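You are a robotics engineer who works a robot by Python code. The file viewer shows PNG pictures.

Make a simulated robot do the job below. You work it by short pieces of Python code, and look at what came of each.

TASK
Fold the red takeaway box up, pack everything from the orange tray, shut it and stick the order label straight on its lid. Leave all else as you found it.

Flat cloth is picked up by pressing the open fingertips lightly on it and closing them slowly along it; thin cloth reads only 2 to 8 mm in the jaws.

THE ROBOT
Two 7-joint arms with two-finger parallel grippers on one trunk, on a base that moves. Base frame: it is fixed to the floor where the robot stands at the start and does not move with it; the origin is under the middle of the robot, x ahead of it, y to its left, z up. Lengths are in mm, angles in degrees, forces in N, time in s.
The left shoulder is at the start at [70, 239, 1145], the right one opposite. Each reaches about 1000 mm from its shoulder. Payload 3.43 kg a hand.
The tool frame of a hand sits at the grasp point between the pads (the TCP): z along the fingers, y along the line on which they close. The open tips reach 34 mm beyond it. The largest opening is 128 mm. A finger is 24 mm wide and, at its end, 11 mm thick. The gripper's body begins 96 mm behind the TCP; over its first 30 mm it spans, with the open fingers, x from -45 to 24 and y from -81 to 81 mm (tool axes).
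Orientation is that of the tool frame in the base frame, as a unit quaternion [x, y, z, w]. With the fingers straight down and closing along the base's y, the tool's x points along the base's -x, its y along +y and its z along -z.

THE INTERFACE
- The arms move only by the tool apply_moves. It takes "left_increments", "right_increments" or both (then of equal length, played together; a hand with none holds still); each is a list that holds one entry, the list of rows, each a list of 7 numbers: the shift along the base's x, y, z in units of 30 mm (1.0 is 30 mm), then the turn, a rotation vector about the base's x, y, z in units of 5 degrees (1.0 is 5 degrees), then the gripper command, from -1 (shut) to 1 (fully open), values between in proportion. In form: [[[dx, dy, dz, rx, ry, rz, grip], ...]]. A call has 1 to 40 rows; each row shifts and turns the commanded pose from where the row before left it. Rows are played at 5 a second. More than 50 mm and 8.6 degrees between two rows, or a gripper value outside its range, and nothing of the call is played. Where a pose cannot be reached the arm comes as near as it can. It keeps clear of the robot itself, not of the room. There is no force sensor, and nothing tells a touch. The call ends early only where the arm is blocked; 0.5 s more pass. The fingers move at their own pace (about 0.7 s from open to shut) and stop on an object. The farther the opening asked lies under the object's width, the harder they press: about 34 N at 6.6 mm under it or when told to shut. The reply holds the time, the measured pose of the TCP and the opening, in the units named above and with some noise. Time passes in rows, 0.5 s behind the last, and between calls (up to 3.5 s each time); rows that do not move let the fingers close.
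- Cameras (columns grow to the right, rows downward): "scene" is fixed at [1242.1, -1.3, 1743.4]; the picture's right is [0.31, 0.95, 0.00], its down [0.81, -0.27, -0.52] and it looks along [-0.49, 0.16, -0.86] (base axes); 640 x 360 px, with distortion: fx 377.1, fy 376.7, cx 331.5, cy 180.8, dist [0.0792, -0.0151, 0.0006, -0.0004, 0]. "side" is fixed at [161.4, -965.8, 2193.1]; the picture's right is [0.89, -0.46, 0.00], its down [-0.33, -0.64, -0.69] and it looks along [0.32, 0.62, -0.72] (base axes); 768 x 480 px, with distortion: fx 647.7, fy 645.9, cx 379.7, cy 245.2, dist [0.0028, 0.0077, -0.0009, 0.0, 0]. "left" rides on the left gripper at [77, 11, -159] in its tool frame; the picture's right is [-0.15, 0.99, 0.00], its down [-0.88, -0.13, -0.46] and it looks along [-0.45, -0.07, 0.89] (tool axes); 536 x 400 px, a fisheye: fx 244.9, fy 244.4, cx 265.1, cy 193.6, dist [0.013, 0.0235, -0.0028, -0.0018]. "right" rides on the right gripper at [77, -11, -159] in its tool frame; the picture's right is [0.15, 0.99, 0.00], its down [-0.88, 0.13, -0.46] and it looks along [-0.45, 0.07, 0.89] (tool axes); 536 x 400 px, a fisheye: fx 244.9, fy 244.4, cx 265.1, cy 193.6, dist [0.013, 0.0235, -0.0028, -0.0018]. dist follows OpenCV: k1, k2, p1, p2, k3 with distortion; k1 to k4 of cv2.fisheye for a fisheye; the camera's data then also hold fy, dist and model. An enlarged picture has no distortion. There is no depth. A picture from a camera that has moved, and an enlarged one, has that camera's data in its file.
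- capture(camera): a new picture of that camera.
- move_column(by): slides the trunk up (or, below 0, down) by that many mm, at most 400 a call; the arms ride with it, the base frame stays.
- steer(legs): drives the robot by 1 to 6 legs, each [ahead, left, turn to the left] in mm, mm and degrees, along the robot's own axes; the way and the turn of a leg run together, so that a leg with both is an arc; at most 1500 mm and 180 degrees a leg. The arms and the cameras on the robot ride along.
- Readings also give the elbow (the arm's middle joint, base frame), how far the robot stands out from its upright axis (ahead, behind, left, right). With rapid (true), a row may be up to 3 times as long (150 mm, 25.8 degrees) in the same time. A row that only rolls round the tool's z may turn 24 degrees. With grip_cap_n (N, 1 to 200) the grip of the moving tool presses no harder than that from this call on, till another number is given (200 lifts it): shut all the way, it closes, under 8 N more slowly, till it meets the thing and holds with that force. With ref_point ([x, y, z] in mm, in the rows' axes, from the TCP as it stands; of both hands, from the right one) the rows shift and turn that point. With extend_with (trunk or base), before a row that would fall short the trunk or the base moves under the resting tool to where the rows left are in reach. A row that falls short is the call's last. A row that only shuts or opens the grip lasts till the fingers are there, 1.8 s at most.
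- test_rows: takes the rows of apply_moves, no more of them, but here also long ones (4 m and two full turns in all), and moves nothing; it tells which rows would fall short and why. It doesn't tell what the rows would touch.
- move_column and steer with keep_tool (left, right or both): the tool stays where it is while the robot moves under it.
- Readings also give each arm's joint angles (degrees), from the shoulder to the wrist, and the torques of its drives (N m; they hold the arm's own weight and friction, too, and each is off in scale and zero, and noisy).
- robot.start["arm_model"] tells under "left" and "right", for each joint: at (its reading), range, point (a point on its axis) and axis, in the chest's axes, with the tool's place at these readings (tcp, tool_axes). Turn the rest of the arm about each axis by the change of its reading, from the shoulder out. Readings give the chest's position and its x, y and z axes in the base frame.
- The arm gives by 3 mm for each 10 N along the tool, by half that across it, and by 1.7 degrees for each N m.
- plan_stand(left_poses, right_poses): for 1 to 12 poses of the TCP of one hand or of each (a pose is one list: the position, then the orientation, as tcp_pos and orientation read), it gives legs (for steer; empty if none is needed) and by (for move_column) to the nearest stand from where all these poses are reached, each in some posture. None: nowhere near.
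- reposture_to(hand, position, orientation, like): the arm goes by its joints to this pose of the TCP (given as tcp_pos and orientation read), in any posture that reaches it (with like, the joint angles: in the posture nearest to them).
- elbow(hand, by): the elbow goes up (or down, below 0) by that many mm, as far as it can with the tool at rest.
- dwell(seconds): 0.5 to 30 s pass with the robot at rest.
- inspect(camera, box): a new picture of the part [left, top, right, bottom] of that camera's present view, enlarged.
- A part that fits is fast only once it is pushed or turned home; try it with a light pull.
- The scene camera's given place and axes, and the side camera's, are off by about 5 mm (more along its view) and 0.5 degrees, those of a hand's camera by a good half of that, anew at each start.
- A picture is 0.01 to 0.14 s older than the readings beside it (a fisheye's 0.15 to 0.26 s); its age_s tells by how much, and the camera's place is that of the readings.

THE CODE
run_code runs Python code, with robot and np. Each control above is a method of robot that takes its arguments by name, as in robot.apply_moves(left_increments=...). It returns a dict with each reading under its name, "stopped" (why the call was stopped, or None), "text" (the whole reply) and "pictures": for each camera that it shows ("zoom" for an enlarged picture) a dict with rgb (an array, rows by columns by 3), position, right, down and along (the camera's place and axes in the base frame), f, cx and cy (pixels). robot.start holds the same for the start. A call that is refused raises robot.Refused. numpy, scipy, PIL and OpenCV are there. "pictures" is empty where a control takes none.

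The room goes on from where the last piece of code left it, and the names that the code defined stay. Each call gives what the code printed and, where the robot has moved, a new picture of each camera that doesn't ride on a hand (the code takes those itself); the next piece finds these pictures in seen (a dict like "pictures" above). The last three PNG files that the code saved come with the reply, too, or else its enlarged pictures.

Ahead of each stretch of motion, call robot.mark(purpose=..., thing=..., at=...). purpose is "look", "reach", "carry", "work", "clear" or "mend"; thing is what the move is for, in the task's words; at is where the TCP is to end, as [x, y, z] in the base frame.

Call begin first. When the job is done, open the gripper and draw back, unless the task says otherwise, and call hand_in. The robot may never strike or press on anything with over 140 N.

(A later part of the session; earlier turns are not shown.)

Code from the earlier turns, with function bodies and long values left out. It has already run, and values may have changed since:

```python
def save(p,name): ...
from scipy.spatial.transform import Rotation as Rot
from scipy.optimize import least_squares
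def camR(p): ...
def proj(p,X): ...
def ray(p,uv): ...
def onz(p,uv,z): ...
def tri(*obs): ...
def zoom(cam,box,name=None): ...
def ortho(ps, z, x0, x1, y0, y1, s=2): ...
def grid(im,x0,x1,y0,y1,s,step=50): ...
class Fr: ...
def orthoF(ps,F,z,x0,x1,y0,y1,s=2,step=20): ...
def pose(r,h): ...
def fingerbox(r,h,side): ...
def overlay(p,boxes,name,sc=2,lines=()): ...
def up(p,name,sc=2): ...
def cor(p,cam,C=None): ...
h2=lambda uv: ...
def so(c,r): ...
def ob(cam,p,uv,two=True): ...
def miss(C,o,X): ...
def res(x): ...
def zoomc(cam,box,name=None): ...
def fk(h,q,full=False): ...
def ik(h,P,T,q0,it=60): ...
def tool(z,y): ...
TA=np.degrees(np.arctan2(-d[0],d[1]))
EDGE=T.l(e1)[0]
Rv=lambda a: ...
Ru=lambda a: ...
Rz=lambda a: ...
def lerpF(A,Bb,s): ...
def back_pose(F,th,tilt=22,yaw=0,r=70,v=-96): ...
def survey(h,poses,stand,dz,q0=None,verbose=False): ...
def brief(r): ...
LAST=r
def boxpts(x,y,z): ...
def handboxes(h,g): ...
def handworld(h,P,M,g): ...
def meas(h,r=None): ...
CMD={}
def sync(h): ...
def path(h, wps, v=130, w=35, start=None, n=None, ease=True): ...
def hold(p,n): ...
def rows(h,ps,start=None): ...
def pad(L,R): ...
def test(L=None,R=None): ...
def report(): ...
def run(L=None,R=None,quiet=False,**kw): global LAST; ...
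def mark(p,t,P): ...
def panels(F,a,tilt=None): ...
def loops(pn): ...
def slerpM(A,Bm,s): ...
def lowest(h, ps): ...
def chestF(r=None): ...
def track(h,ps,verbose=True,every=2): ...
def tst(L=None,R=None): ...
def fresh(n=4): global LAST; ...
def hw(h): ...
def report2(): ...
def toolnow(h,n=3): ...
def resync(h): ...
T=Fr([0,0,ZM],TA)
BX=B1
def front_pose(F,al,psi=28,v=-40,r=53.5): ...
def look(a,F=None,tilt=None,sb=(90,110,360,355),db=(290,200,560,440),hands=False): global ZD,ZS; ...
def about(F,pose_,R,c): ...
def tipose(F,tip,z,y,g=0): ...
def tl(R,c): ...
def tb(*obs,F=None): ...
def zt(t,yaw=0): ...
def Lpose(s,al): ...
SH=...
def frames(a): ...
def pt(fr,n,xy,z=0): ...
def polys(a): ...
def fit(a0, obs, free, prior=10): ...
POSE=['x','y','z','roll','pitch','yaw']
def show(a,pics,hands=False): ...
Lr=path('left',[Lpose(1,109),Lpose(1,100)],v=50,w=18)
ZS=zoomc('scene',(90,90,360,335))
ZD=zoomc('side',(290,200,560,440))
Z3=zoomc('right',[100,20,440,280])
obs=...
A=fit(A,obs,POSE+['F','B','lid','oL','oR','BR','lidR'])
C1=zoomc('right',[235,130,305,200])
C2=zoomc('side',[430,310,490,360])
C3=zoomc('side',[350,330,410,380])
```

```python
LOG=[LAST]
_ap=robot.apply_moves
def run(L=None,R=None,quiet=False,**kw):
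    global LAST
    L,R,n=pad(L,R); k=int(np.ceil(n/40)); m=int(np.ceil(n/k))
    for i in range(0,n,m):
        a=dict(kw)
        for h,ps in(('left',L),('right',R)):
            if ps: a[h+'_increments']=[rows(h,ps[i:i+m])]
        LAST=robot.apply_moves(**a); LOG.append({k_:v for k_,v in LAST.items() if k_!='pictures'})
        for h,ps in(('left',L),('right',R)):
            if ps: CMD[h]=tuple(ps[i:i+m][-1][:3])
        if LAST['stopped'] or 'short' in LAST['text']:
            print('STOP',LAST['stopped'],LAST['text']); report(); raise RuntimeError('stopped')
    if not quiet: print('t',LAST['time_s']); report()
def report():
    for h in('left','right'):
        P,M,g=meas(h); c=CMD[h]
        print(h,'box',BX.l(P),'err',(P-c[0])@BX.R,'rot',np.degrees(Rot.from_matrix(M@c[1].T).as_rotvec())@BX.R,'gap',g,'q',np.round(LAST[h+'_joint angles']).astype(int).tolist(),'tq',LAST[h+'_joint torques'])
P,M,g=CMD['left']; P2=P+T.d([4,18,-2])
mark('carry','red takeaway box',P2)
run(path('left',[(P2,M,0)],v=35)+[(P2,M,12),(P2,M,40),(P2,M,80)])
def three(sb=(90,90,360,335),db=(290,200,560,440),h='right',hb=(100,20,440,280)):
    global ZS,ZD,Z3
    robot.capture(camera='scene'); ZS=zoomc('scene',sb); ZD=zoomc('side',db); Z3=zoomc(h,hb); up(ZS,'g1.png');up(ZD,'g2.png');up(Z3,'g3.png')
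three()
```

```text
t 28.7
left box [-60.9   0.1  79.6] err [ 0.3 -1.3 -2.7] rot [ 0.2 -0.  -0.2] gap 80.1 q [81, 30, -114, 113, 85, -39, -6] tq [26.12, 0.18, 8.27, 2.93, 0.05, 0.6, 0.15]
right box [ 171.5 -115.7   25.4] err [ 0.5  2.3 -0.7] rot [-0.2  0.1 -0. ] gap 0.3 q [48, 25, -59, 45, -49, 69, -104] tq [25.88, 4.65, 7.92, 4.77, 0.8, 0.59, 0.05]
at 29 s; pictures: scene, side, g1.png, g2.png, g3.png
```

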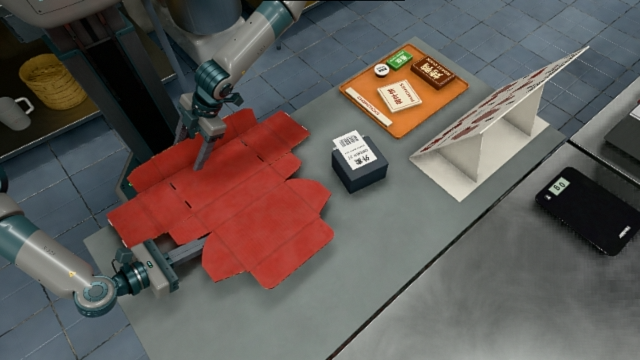

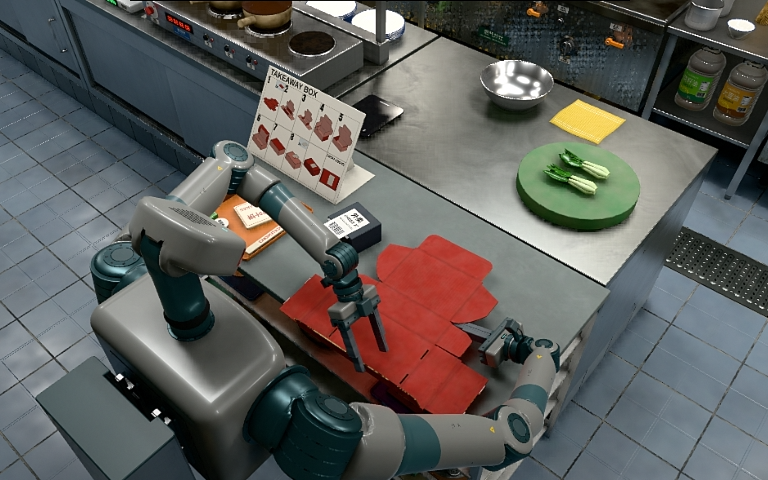

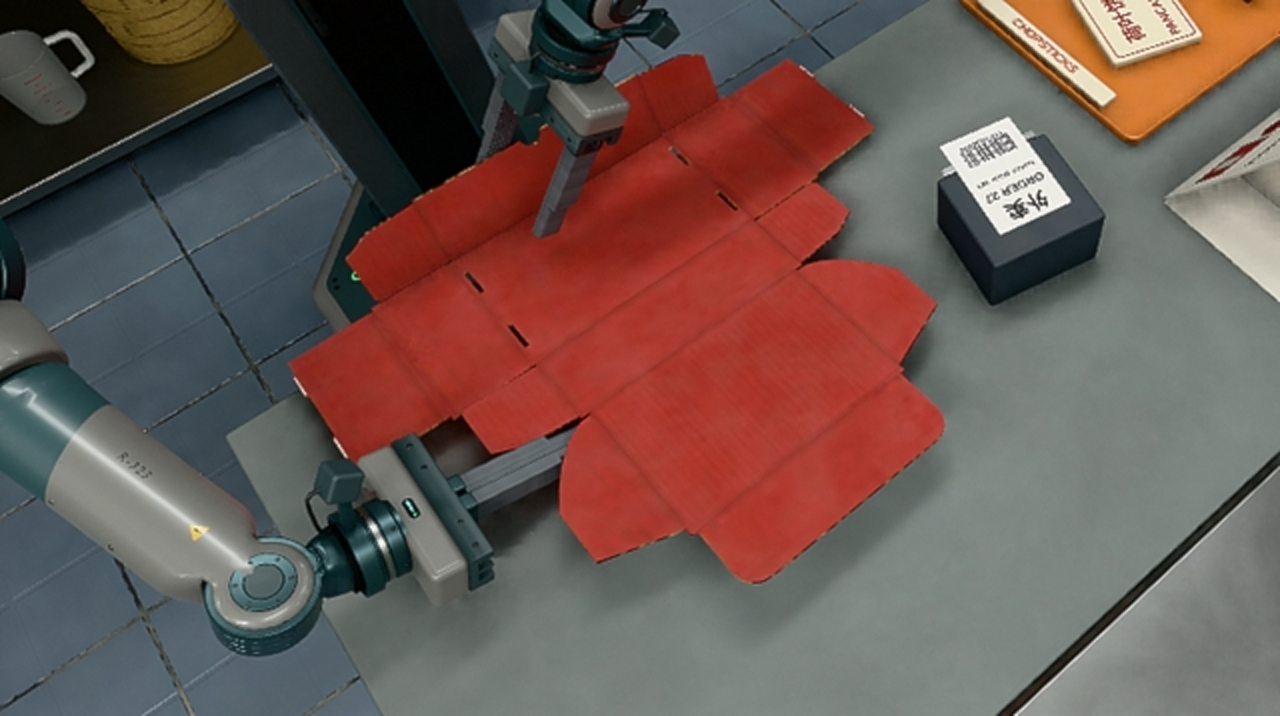

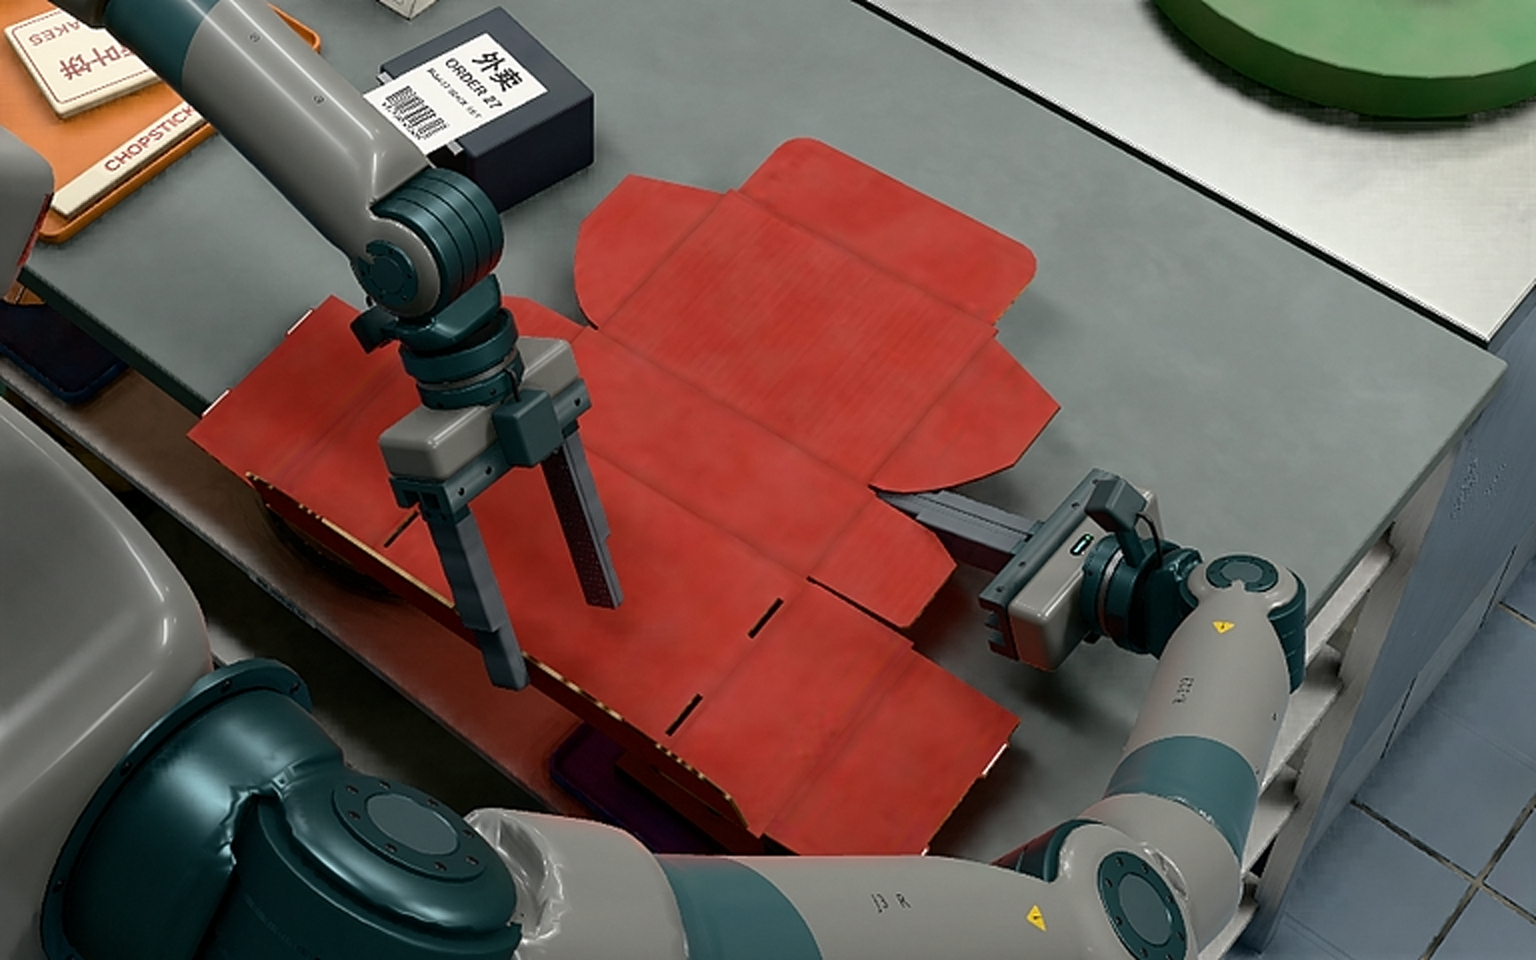

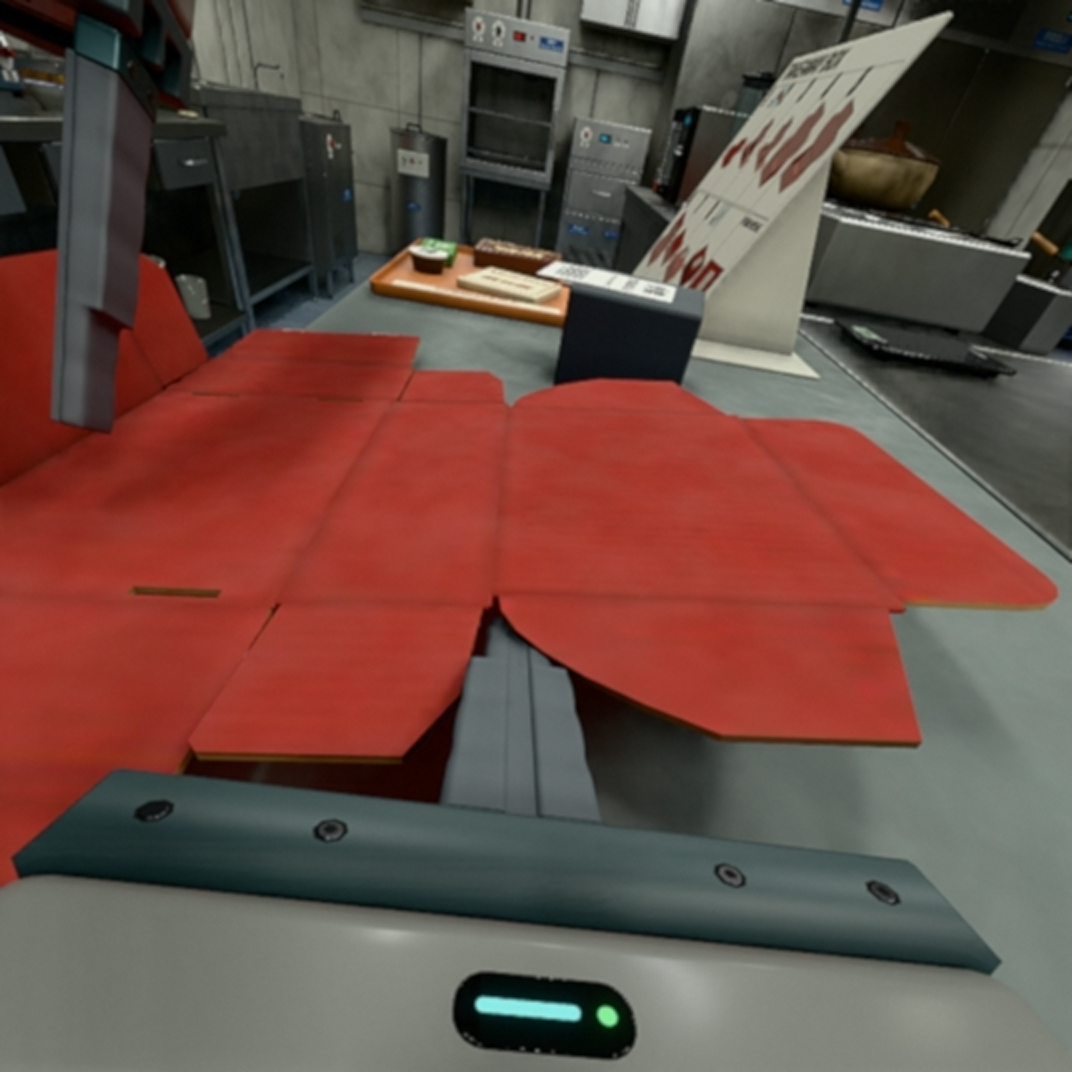

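```python
obs=[(ZS,'lidR',(123.5,69.2),(597,562)),(ZD,'lidR',(123.5,69.2),(1060,408)),(Z3,'lidR',(123.5,69.2),(920,742)),
(ZS,'lidL',(123.5,69.2),(936,305)),(ZD,'lidL',(123.5,69.2),(630,174)),(Z3,'lidL',(123.5,69.2),(674,380)),
(ZS,'iL',(73,76.2),(874,128)),(ZD,'iL',(73,76.2),(331,295)),(Z3,'iL',(73,76.2),(419,338)),(ZS,'iL',(-73,76.2),(789,59)),(ZD,'iL',(-73,76.2),(187,435)),
(ZS,'iR',(-73,76.2),(288,364)),(ZD,'iR',(73,76.2),(1020,721)),
(ZS,'bot',(41.8,-116.8),(518,336)),(ZS,'bot',(-41.8,-116.8),(474,282)),(ZS,'bot',(41.8,116.8),(727,200)),(ZD,'bot',(41.8,-116.8),(765,617)),(ZD,'bot',(-41.8,-116.8),(684,714)),(Z3,'bot',(41.8,-116.8),(176,591)),
(ZD,'FR',(60,74.6),(731,795)),(ZD,'FL',(60,74.6),(249,472)),(ZS,'FL',(60,74.6),(704,56)),(ZS,'FR',(60,74.6),(345,258)),(Z3,'FL',(60,74.6),(165,266)),(Z3,'BR',(60,74.6),(403,757)),(ZD,'BR',(60,74.6),(956,565))]
A['F']=70
A=fit(A,obs,POSE+['F','B','lid','oL','oR','BR','lidR'])
fr=frames(A); P,M,g=toolnow('left'); R_,t_,_,_=fr['F']
print('outer finger pad corners in wall frame',(P+np.array([[x,-g/2,z] for x in(-12,12) for z in(34,10,0)])@M.T-t_)@R_)
C1=zoomc('left',[170,110,370,260]); up(C1,'g1.png'); C3=zoomc('side',[350,330,410,380]); up(C3,'g3.png')
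```

```text
{'x': 510.6, 'y': -324.8, 'F': 78.8, 'B': 0.0, 'z': 13.2, 'roll': -3.1, 'pitch': -5.7, 'yaw': 1.5, 'lid': 3.4, 'oL': 2.7, 'oR': -0.1, 'BR': 5.3, 'lidR': -3.0}
miss [0.7 0.5 1.3 1.8 0.4 1.8 1.8 0.9 0.7 0.2 0.3 0.4 0.5 0.9 0.7 1.2 0.6 0.3 1.5 1.1 1.2 1.7 1.4 2.  0.4 0.6]
outer finger pad corners in wall frame [[-61.1 -54.6  -9.6]
 [-80.2 -43.8   0.2]
 [-88.2 -39.4   4.3]
 [-51.8 -33.1 -14.9]
 [-70.9 -22.4  -5.1]
 [-78.9 -17.9  -1.1]]
at 29 s; pictures: g1.png, g3.png
```

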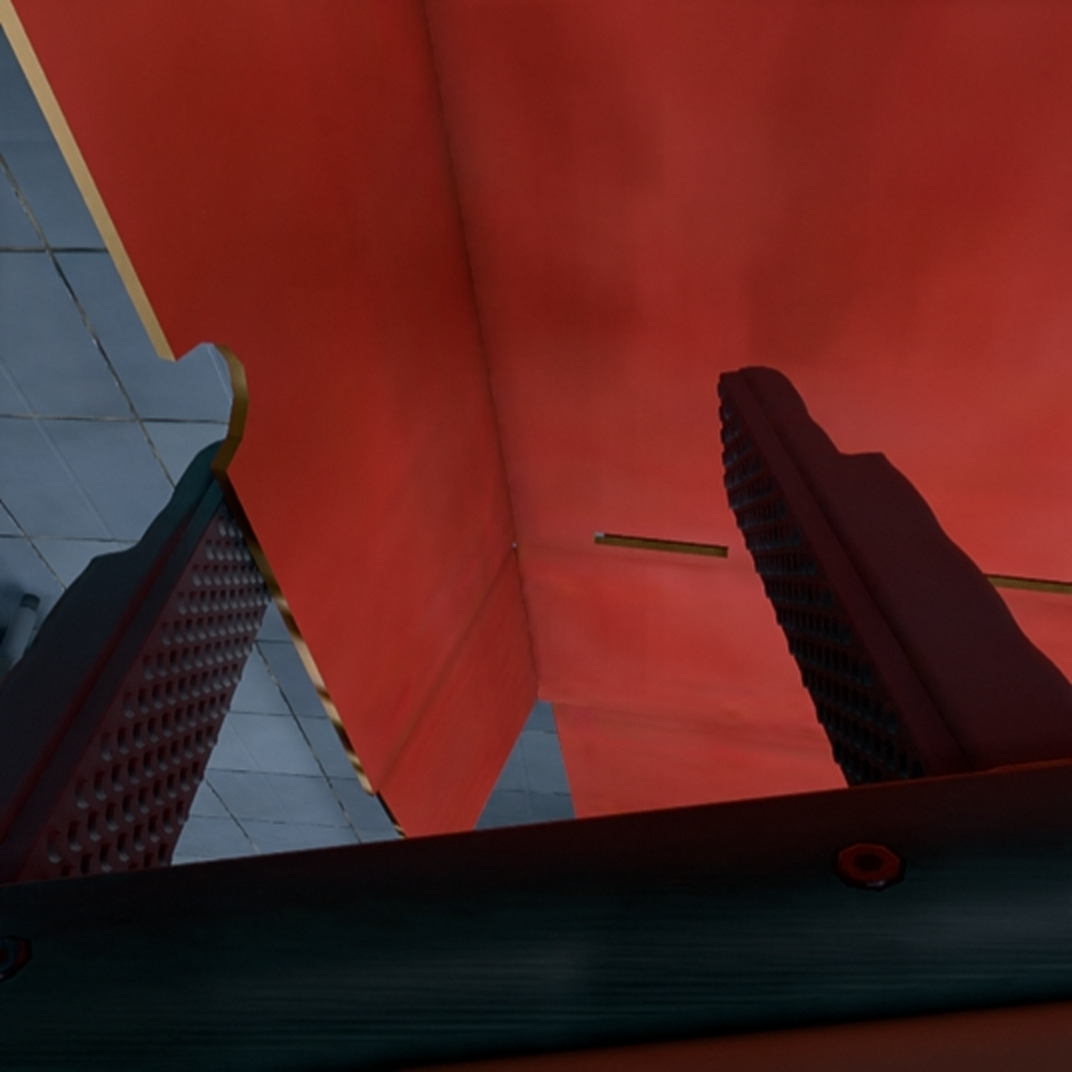

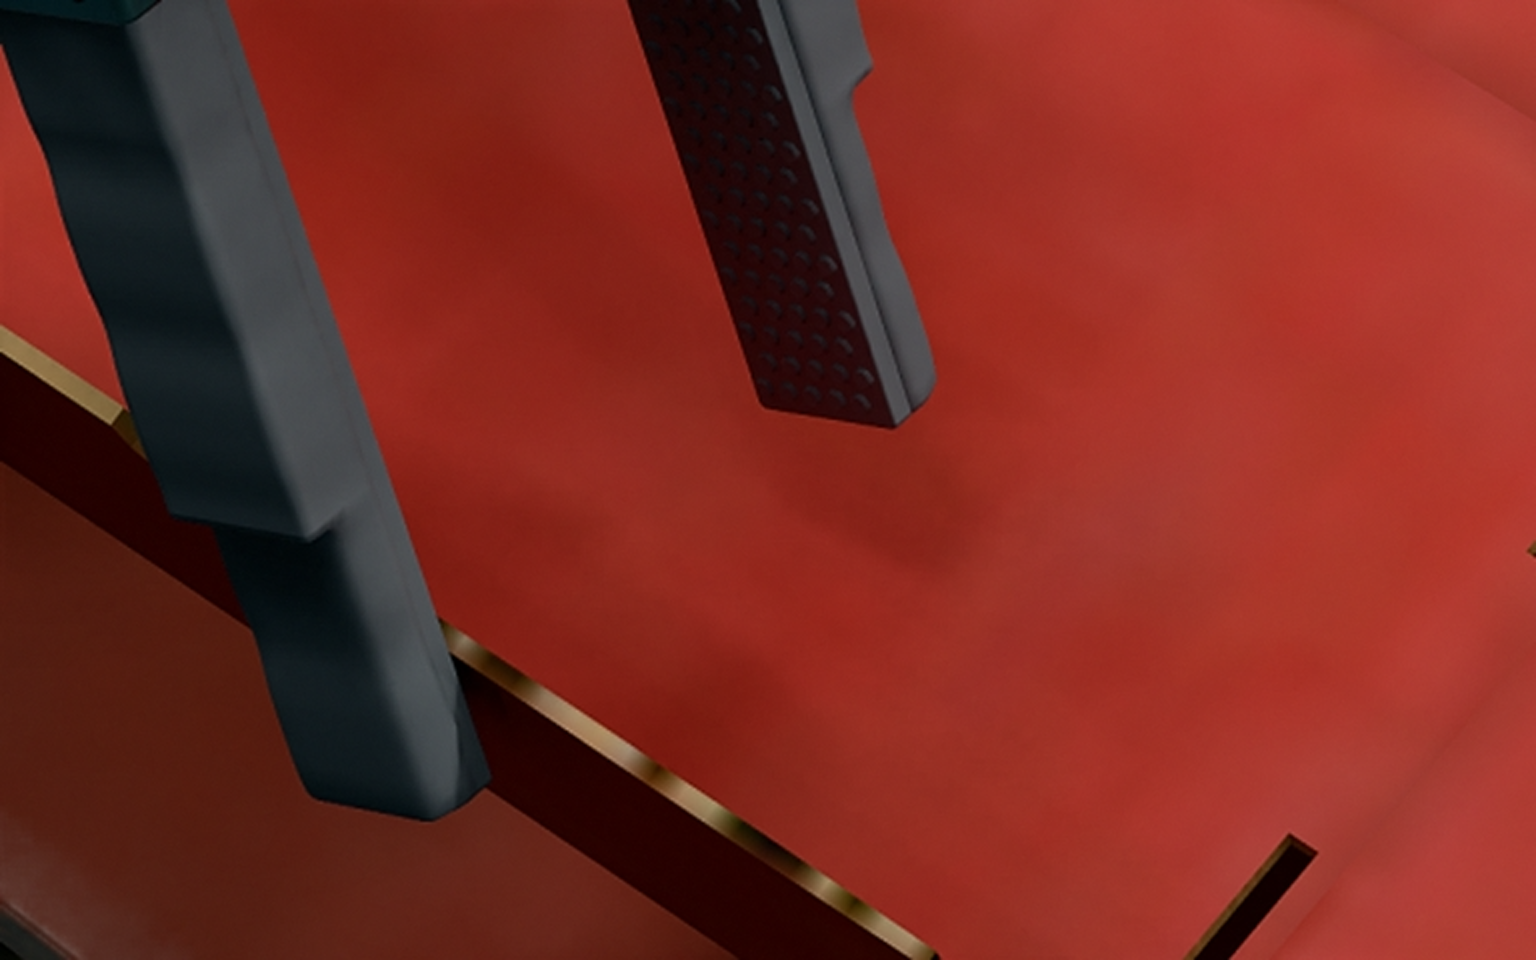

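```python
def flatF(a): return Fr(T.w([a['x'],a['y'],0]),TA+a['yaw'])
BX=flatF(A)
def tipcorners(g,side):
    # end face of one finger (or both, side=0) in the tool frame; the outer edge is rounded
    ys=[side*g/2,side*(g/2+8)] if side else [-g/2-8,g/2+8]
    return np.array([[x,y,34.] for x in(-11.5,11.5) for y in ys])
def pinpose(F,xy,M,g,side,press):
    c=tipcorners(g,side)@M.T; ref=(np.array([0,side*g/2,34.])@M.T)
    p=np.array([xy[0]-ref[0],xy[1]-ref[1],1.4-press-c[:,2].min()]); return (F.w(p),F.R@M,g)
def ML(lam,psi=24): return Rv(lam)@tool([0,-np.sin(np.radians(psi)),-np.cos(np.radians(psi))],[1,0,0])
PINXY=(10,-48)
resync('left')
print(BX.l(CMD['left'][0]),BX.R.T@CMD['left'][1])
Lr=path('left',[pinpose(BX,PINXY,ML(0),128,1,-24),pinpose(BX,PINXY,ML(-3),128,1,-8)+(40,),pinpose(BX,PINXY,ML(-3),128,1,4.5)+(22,)],v=70,w=25)
P,M,g=CMD['right']; Rr=path('right',[(P,M,0),(P+BX.d([-6,0,0]),M,0)],n=len(Lr))
print(tst(Lr,Rr))
mark('work','bottom of the red takeaway box',Lr[-1][0]); run(Lr,Rr)
three()
```

```text
[-61.9 -24.   79.8] [[-0.1  1.  -0.2]
 [ 0.9  0.  -0.5]
 [-0.5 -0.2 -0.9]]
every row is in reach
t 30.8
left box [-57.9 -35.4  34. ] err [-2.4 -1.2  4.8] rot [ 0.1 -1.6  0.2] gap 127.4 q [76, 26, -115, 116, 52, -46, 15] tq [21.72, -0.06, 5.12, 0.08, -0.18, -0.13, 0.23]
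right box [ 160.7 -147.5   28.8] err [-0.1  1.1  2.7] rot [-0.2  0.  -0.1] gap 0.3 q [47, 26, -59, 48, -50, 68, -102] tq [25.25, 1.1, 7.45, 7.03, 1.23, 1.54, 0.03]
at 31 s; pictures: scene, side, g1.png, g2.png, g3.png
```

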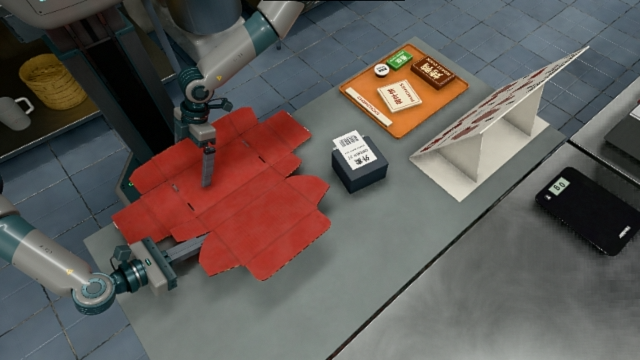

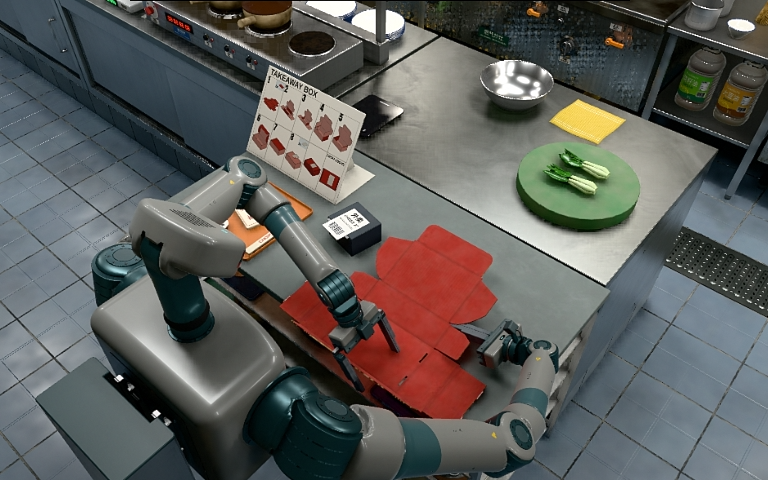

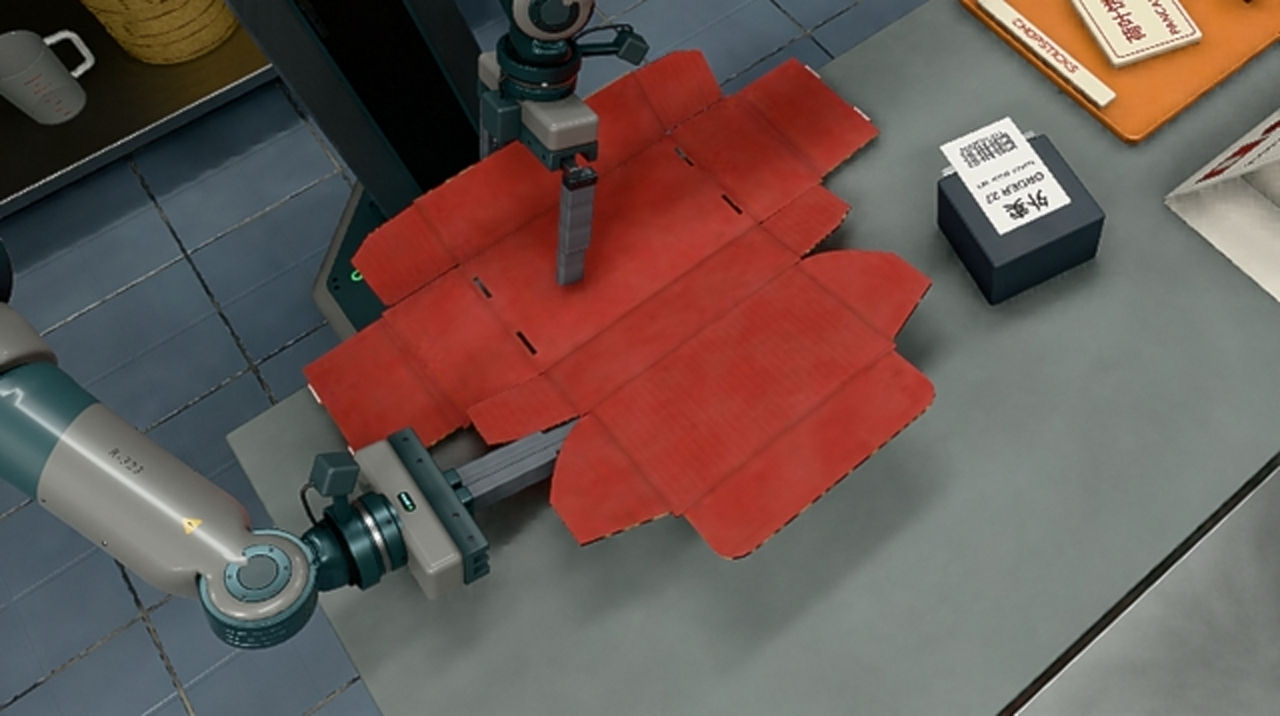

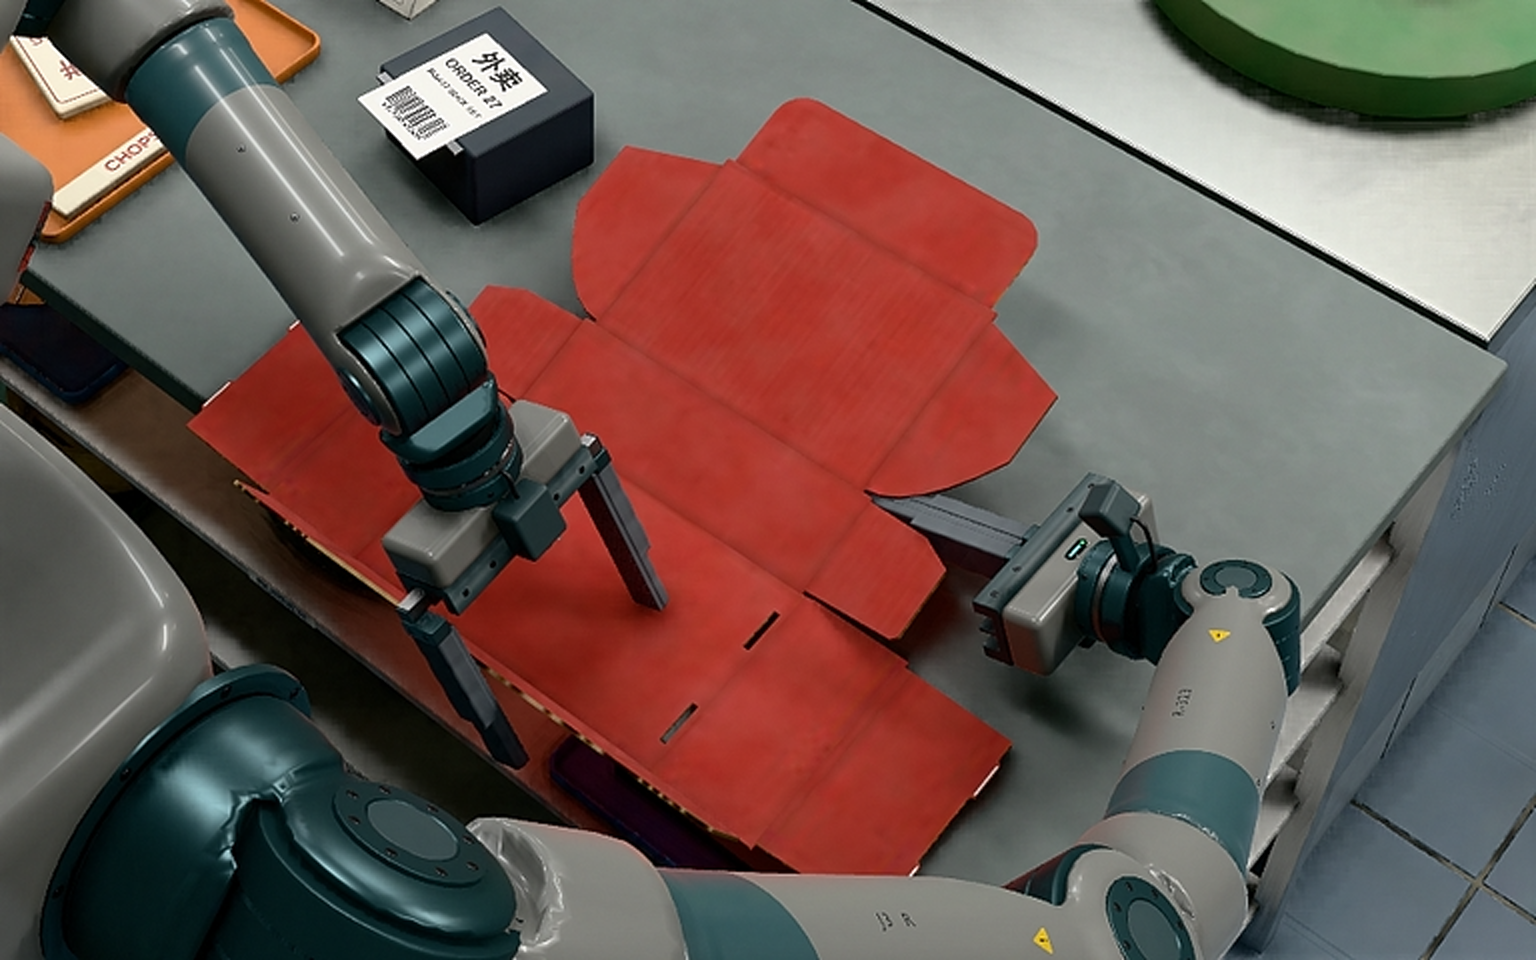

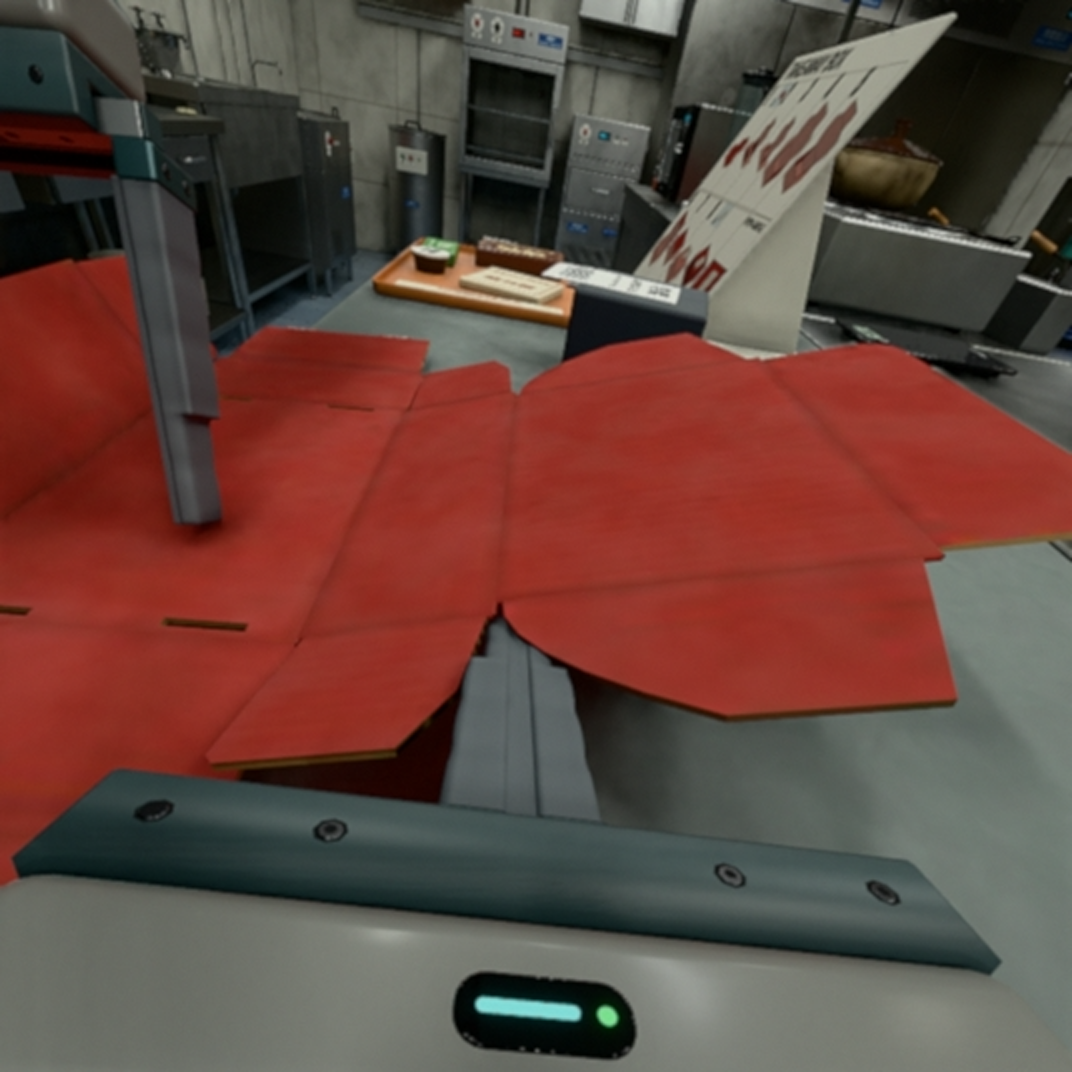

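```python
obs=[(ZS,'lidR',(123.5,69.2),(581,545)),(ZD,'lidR',(123.5,69.2),(1057,398)),(Z3,'lidR',(123.5,69.2),(956,701)),
(ZS,'lidL',(123.5,69.2),(932,283)),(ZD,'lidL',(123.5,69.2),(625,146)),(Z3,'lidL',(123.5,69.2),(691,333)),
(ZS,'iL',(73,76.2),(880,131)),(Z3,'iL',(73,76.2),(429,341)),(ZS,'iL',(-73,76.2),(793,58)),(ZD,'iL',(-73,76.2),(187,426)),
(ZS,'iR',(-73,76.2),(302,370)),(ZD,'iR',(73,76.2),(1011,746)),
(ZS,'bot',(41.8,-116.8),(526,343)),(ZS,'bot',(-41.8,-116.8),(482,287)),(ZS,'bot',(41.8,116.8),(732,204)),(ZD,'bot',(41.8,-116.8),(761,630)),(ZD,'bot',(-41.8,-116.8),(679,723)),(Z3,'bot',(41.8,-116.8),(205,624)),
(ZD,'FL',(60,74.6),(235,481)),(ZS,'FL',(60,74.6),(701,51)),(ZS,'FR',(60,74.6),(350,261)),(Z3,'F',(78.2,120.3),(73,260)),(ZS,'F',(78.2,-120.3),(414,203)),(Z3,'BR',(60,74.6),(396,752)),(ZD,'BR',(60,74.6),(945,571))]
A=fit(A,obs,POSE+['F','B','lid','oL','oR','BR','lidR'])
def jac(h,r):
    c,Ax=chestF(r); p,R,pts,axs=fk(h,r[h+'_joint angles'],True); return pts@Ax.T+c,axs@Ax.T
def force_from(h,r1,r0,X):
    pts,axs=jac(h,r1); J=np.cross(axs,(X-pts)/1000); d=np.array(r1[h+'_joint torques'])-np.array(r0[h+'_joint torques'])
    w=1/np.array([1.5,1.5,.8,.8,.15,.15,.1]); F=np.linalg.lstsq(J*w[:,None],d*w,rcond=None)[0]; return F@BX.R,(J@F-d)
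P,M,g=meas('right'); print('right pushes with',force_from('right',LOG[-1],LOG[-2],P))
P,M,g=meas('left'); print('left pushes with',force_from('left',LOG[-1],LOG[-2],P+M@[0,66,34]))
```

```text
{'x': 511.3, 'y': -321.8, 'F': 64.5, 'B': 12.3, 'z': 3.3, 'roll': -0.3, 'pitch': -4.2, 'yaw': 0.7, 'lid': 2.8, 'oL': 1.6, 'oR': -0.1, 'BR': 13.8, 'lidR': 1.5}
miss [1.1 0.3 1.1 0.9 1.3 3.4 0.3 1.2 1.2 0.7 0.6 1.2 1.2 0.3 0.3 0.9 1.1 1.1 0.7 0.4 1.3 0.5 1.8 0.3 1.2]
right pushes with (array([-3.3,  4. ,  1.6]), array([ 0. ,  0.1, -0.2, -0.1,  0. , -0. ,  0. ]))
left pushes with (array([  5.9,  -3.3, -12.4]), array([ 1.6,  0.7,  0.5, -1. ,  0.1,  0.1,  0.1]))
at 31 s; pictures: none, as the robot has not moved
```

```python
fr=frames(A); P,M,g=toolnow('left'); 
print('wall top edge in tool frame',(pt(fr,'F',[(78.2,-20),(78.2,0),(78.2,20)],-1.4)-P)@M,'pad at',-g/2)
print('inner tip',BX.l(P+tipcorners(g,1)@M.T))
C1=zoomc('left',[110,110,310,280]); up(C1,'g1.png')
P,M,g=toolnow('right'); R_,t_,_,_=fr['lid']; print('right tip in lid frame',(P+tipcorners(0,0)@M.T-t_)@R_)
```

```text
wall top edge in tool frame [[  5.  -56.8 -40.8]
 [ 23.3 -56.4 -48.8]
 [ 41.7 -56.1 -56.7]] pad at -63.7
inner tip [[  7.3 -59.6  12.9]
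 [ 15.2 -59.6  13.5]
 [  7.9 -38.6   3.6]
 [ 15.9 -38.6   4.2]]
right tip in lid frame [[  -6.7 -118.5  -25.7]
 [   8.4 -118.7  -30.9]
 [   0.5 -110.7   -5.3]
 [  15.6 -110.9  -10.6]]
at 31 s; pictures: g1.png
```

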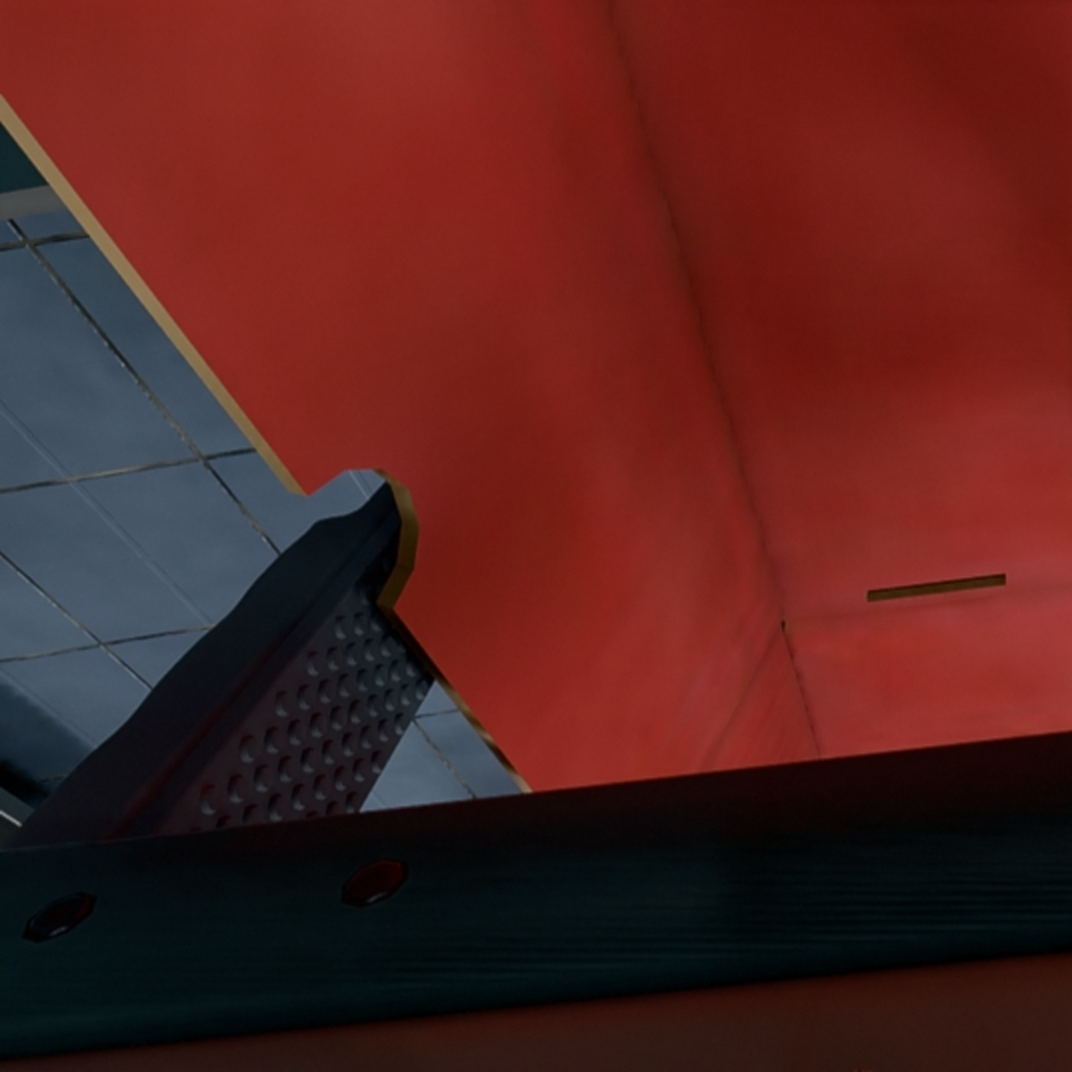

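```python
BX=flatF(A)
UP=9.0
def squeeze(th,r=42,press=6.5):
    t=np.radians(th); o=np.array([-78.7-r*np.cos(t)-1.4*np.sin(t),r*np.sin(t)-1.4*np.cos(t)]); lam=20
    for i in range(5):
        d=np.array([UP,1.4+8*np.sin(np.radians(lam))])-o; lam=np.degrees(np.arctan2(-d[1],d[0]))
    return pinpose(BX,(UP-11.5*np.sin(np.radians(24))*np.sin(np.radians(-lam)),-50),ML(lam),np.linalg.norm(d),1,press)
ph=[pinpose(BX,(UP,-50),ML(l),g,1,7) for l,g in((-1,124),(3,118),(8,111),(13,103),(18,95),(22,87))]+[squeeze(t) for t in(117,124,131,138,145,152,159,165)]
print([round(p[2]) for p in ph]); print(tst(ph))
mark('work','front wall of the red takeaway box',ph[-1][0]); run(ph+hold(ph[-1],3))
three()
```

```text
[124, 118, 111, 103, 95, 87, 77, 72, 67, 62, 58, 54, 51, 48]
every row is in reach
t 34.3
left box [-13.4 -37.   52.9] err [-5.5 -0.8 16.7] rot [-0.3  1.9 -0.3] gap 51.2 q [81, 23, -115, 98, 100, -43, -22] tq [16.51, 0.65, -1.89, -5.8, -3.8, 0.69, -0.3]
right box [ 162.5 -147.2   28. ] err [0.2 2.1 1.9] rot [-0.2 -0.   0.2] gap 0.3 q [47, 26, -59, 47, -50, 68, -103] tq [24.85, 2.93, 7.35, 7.02, 1.06, 1.28, 0.13]
at 36 s; pictures: scene, side, g1.png, g2.png, g3.png
```

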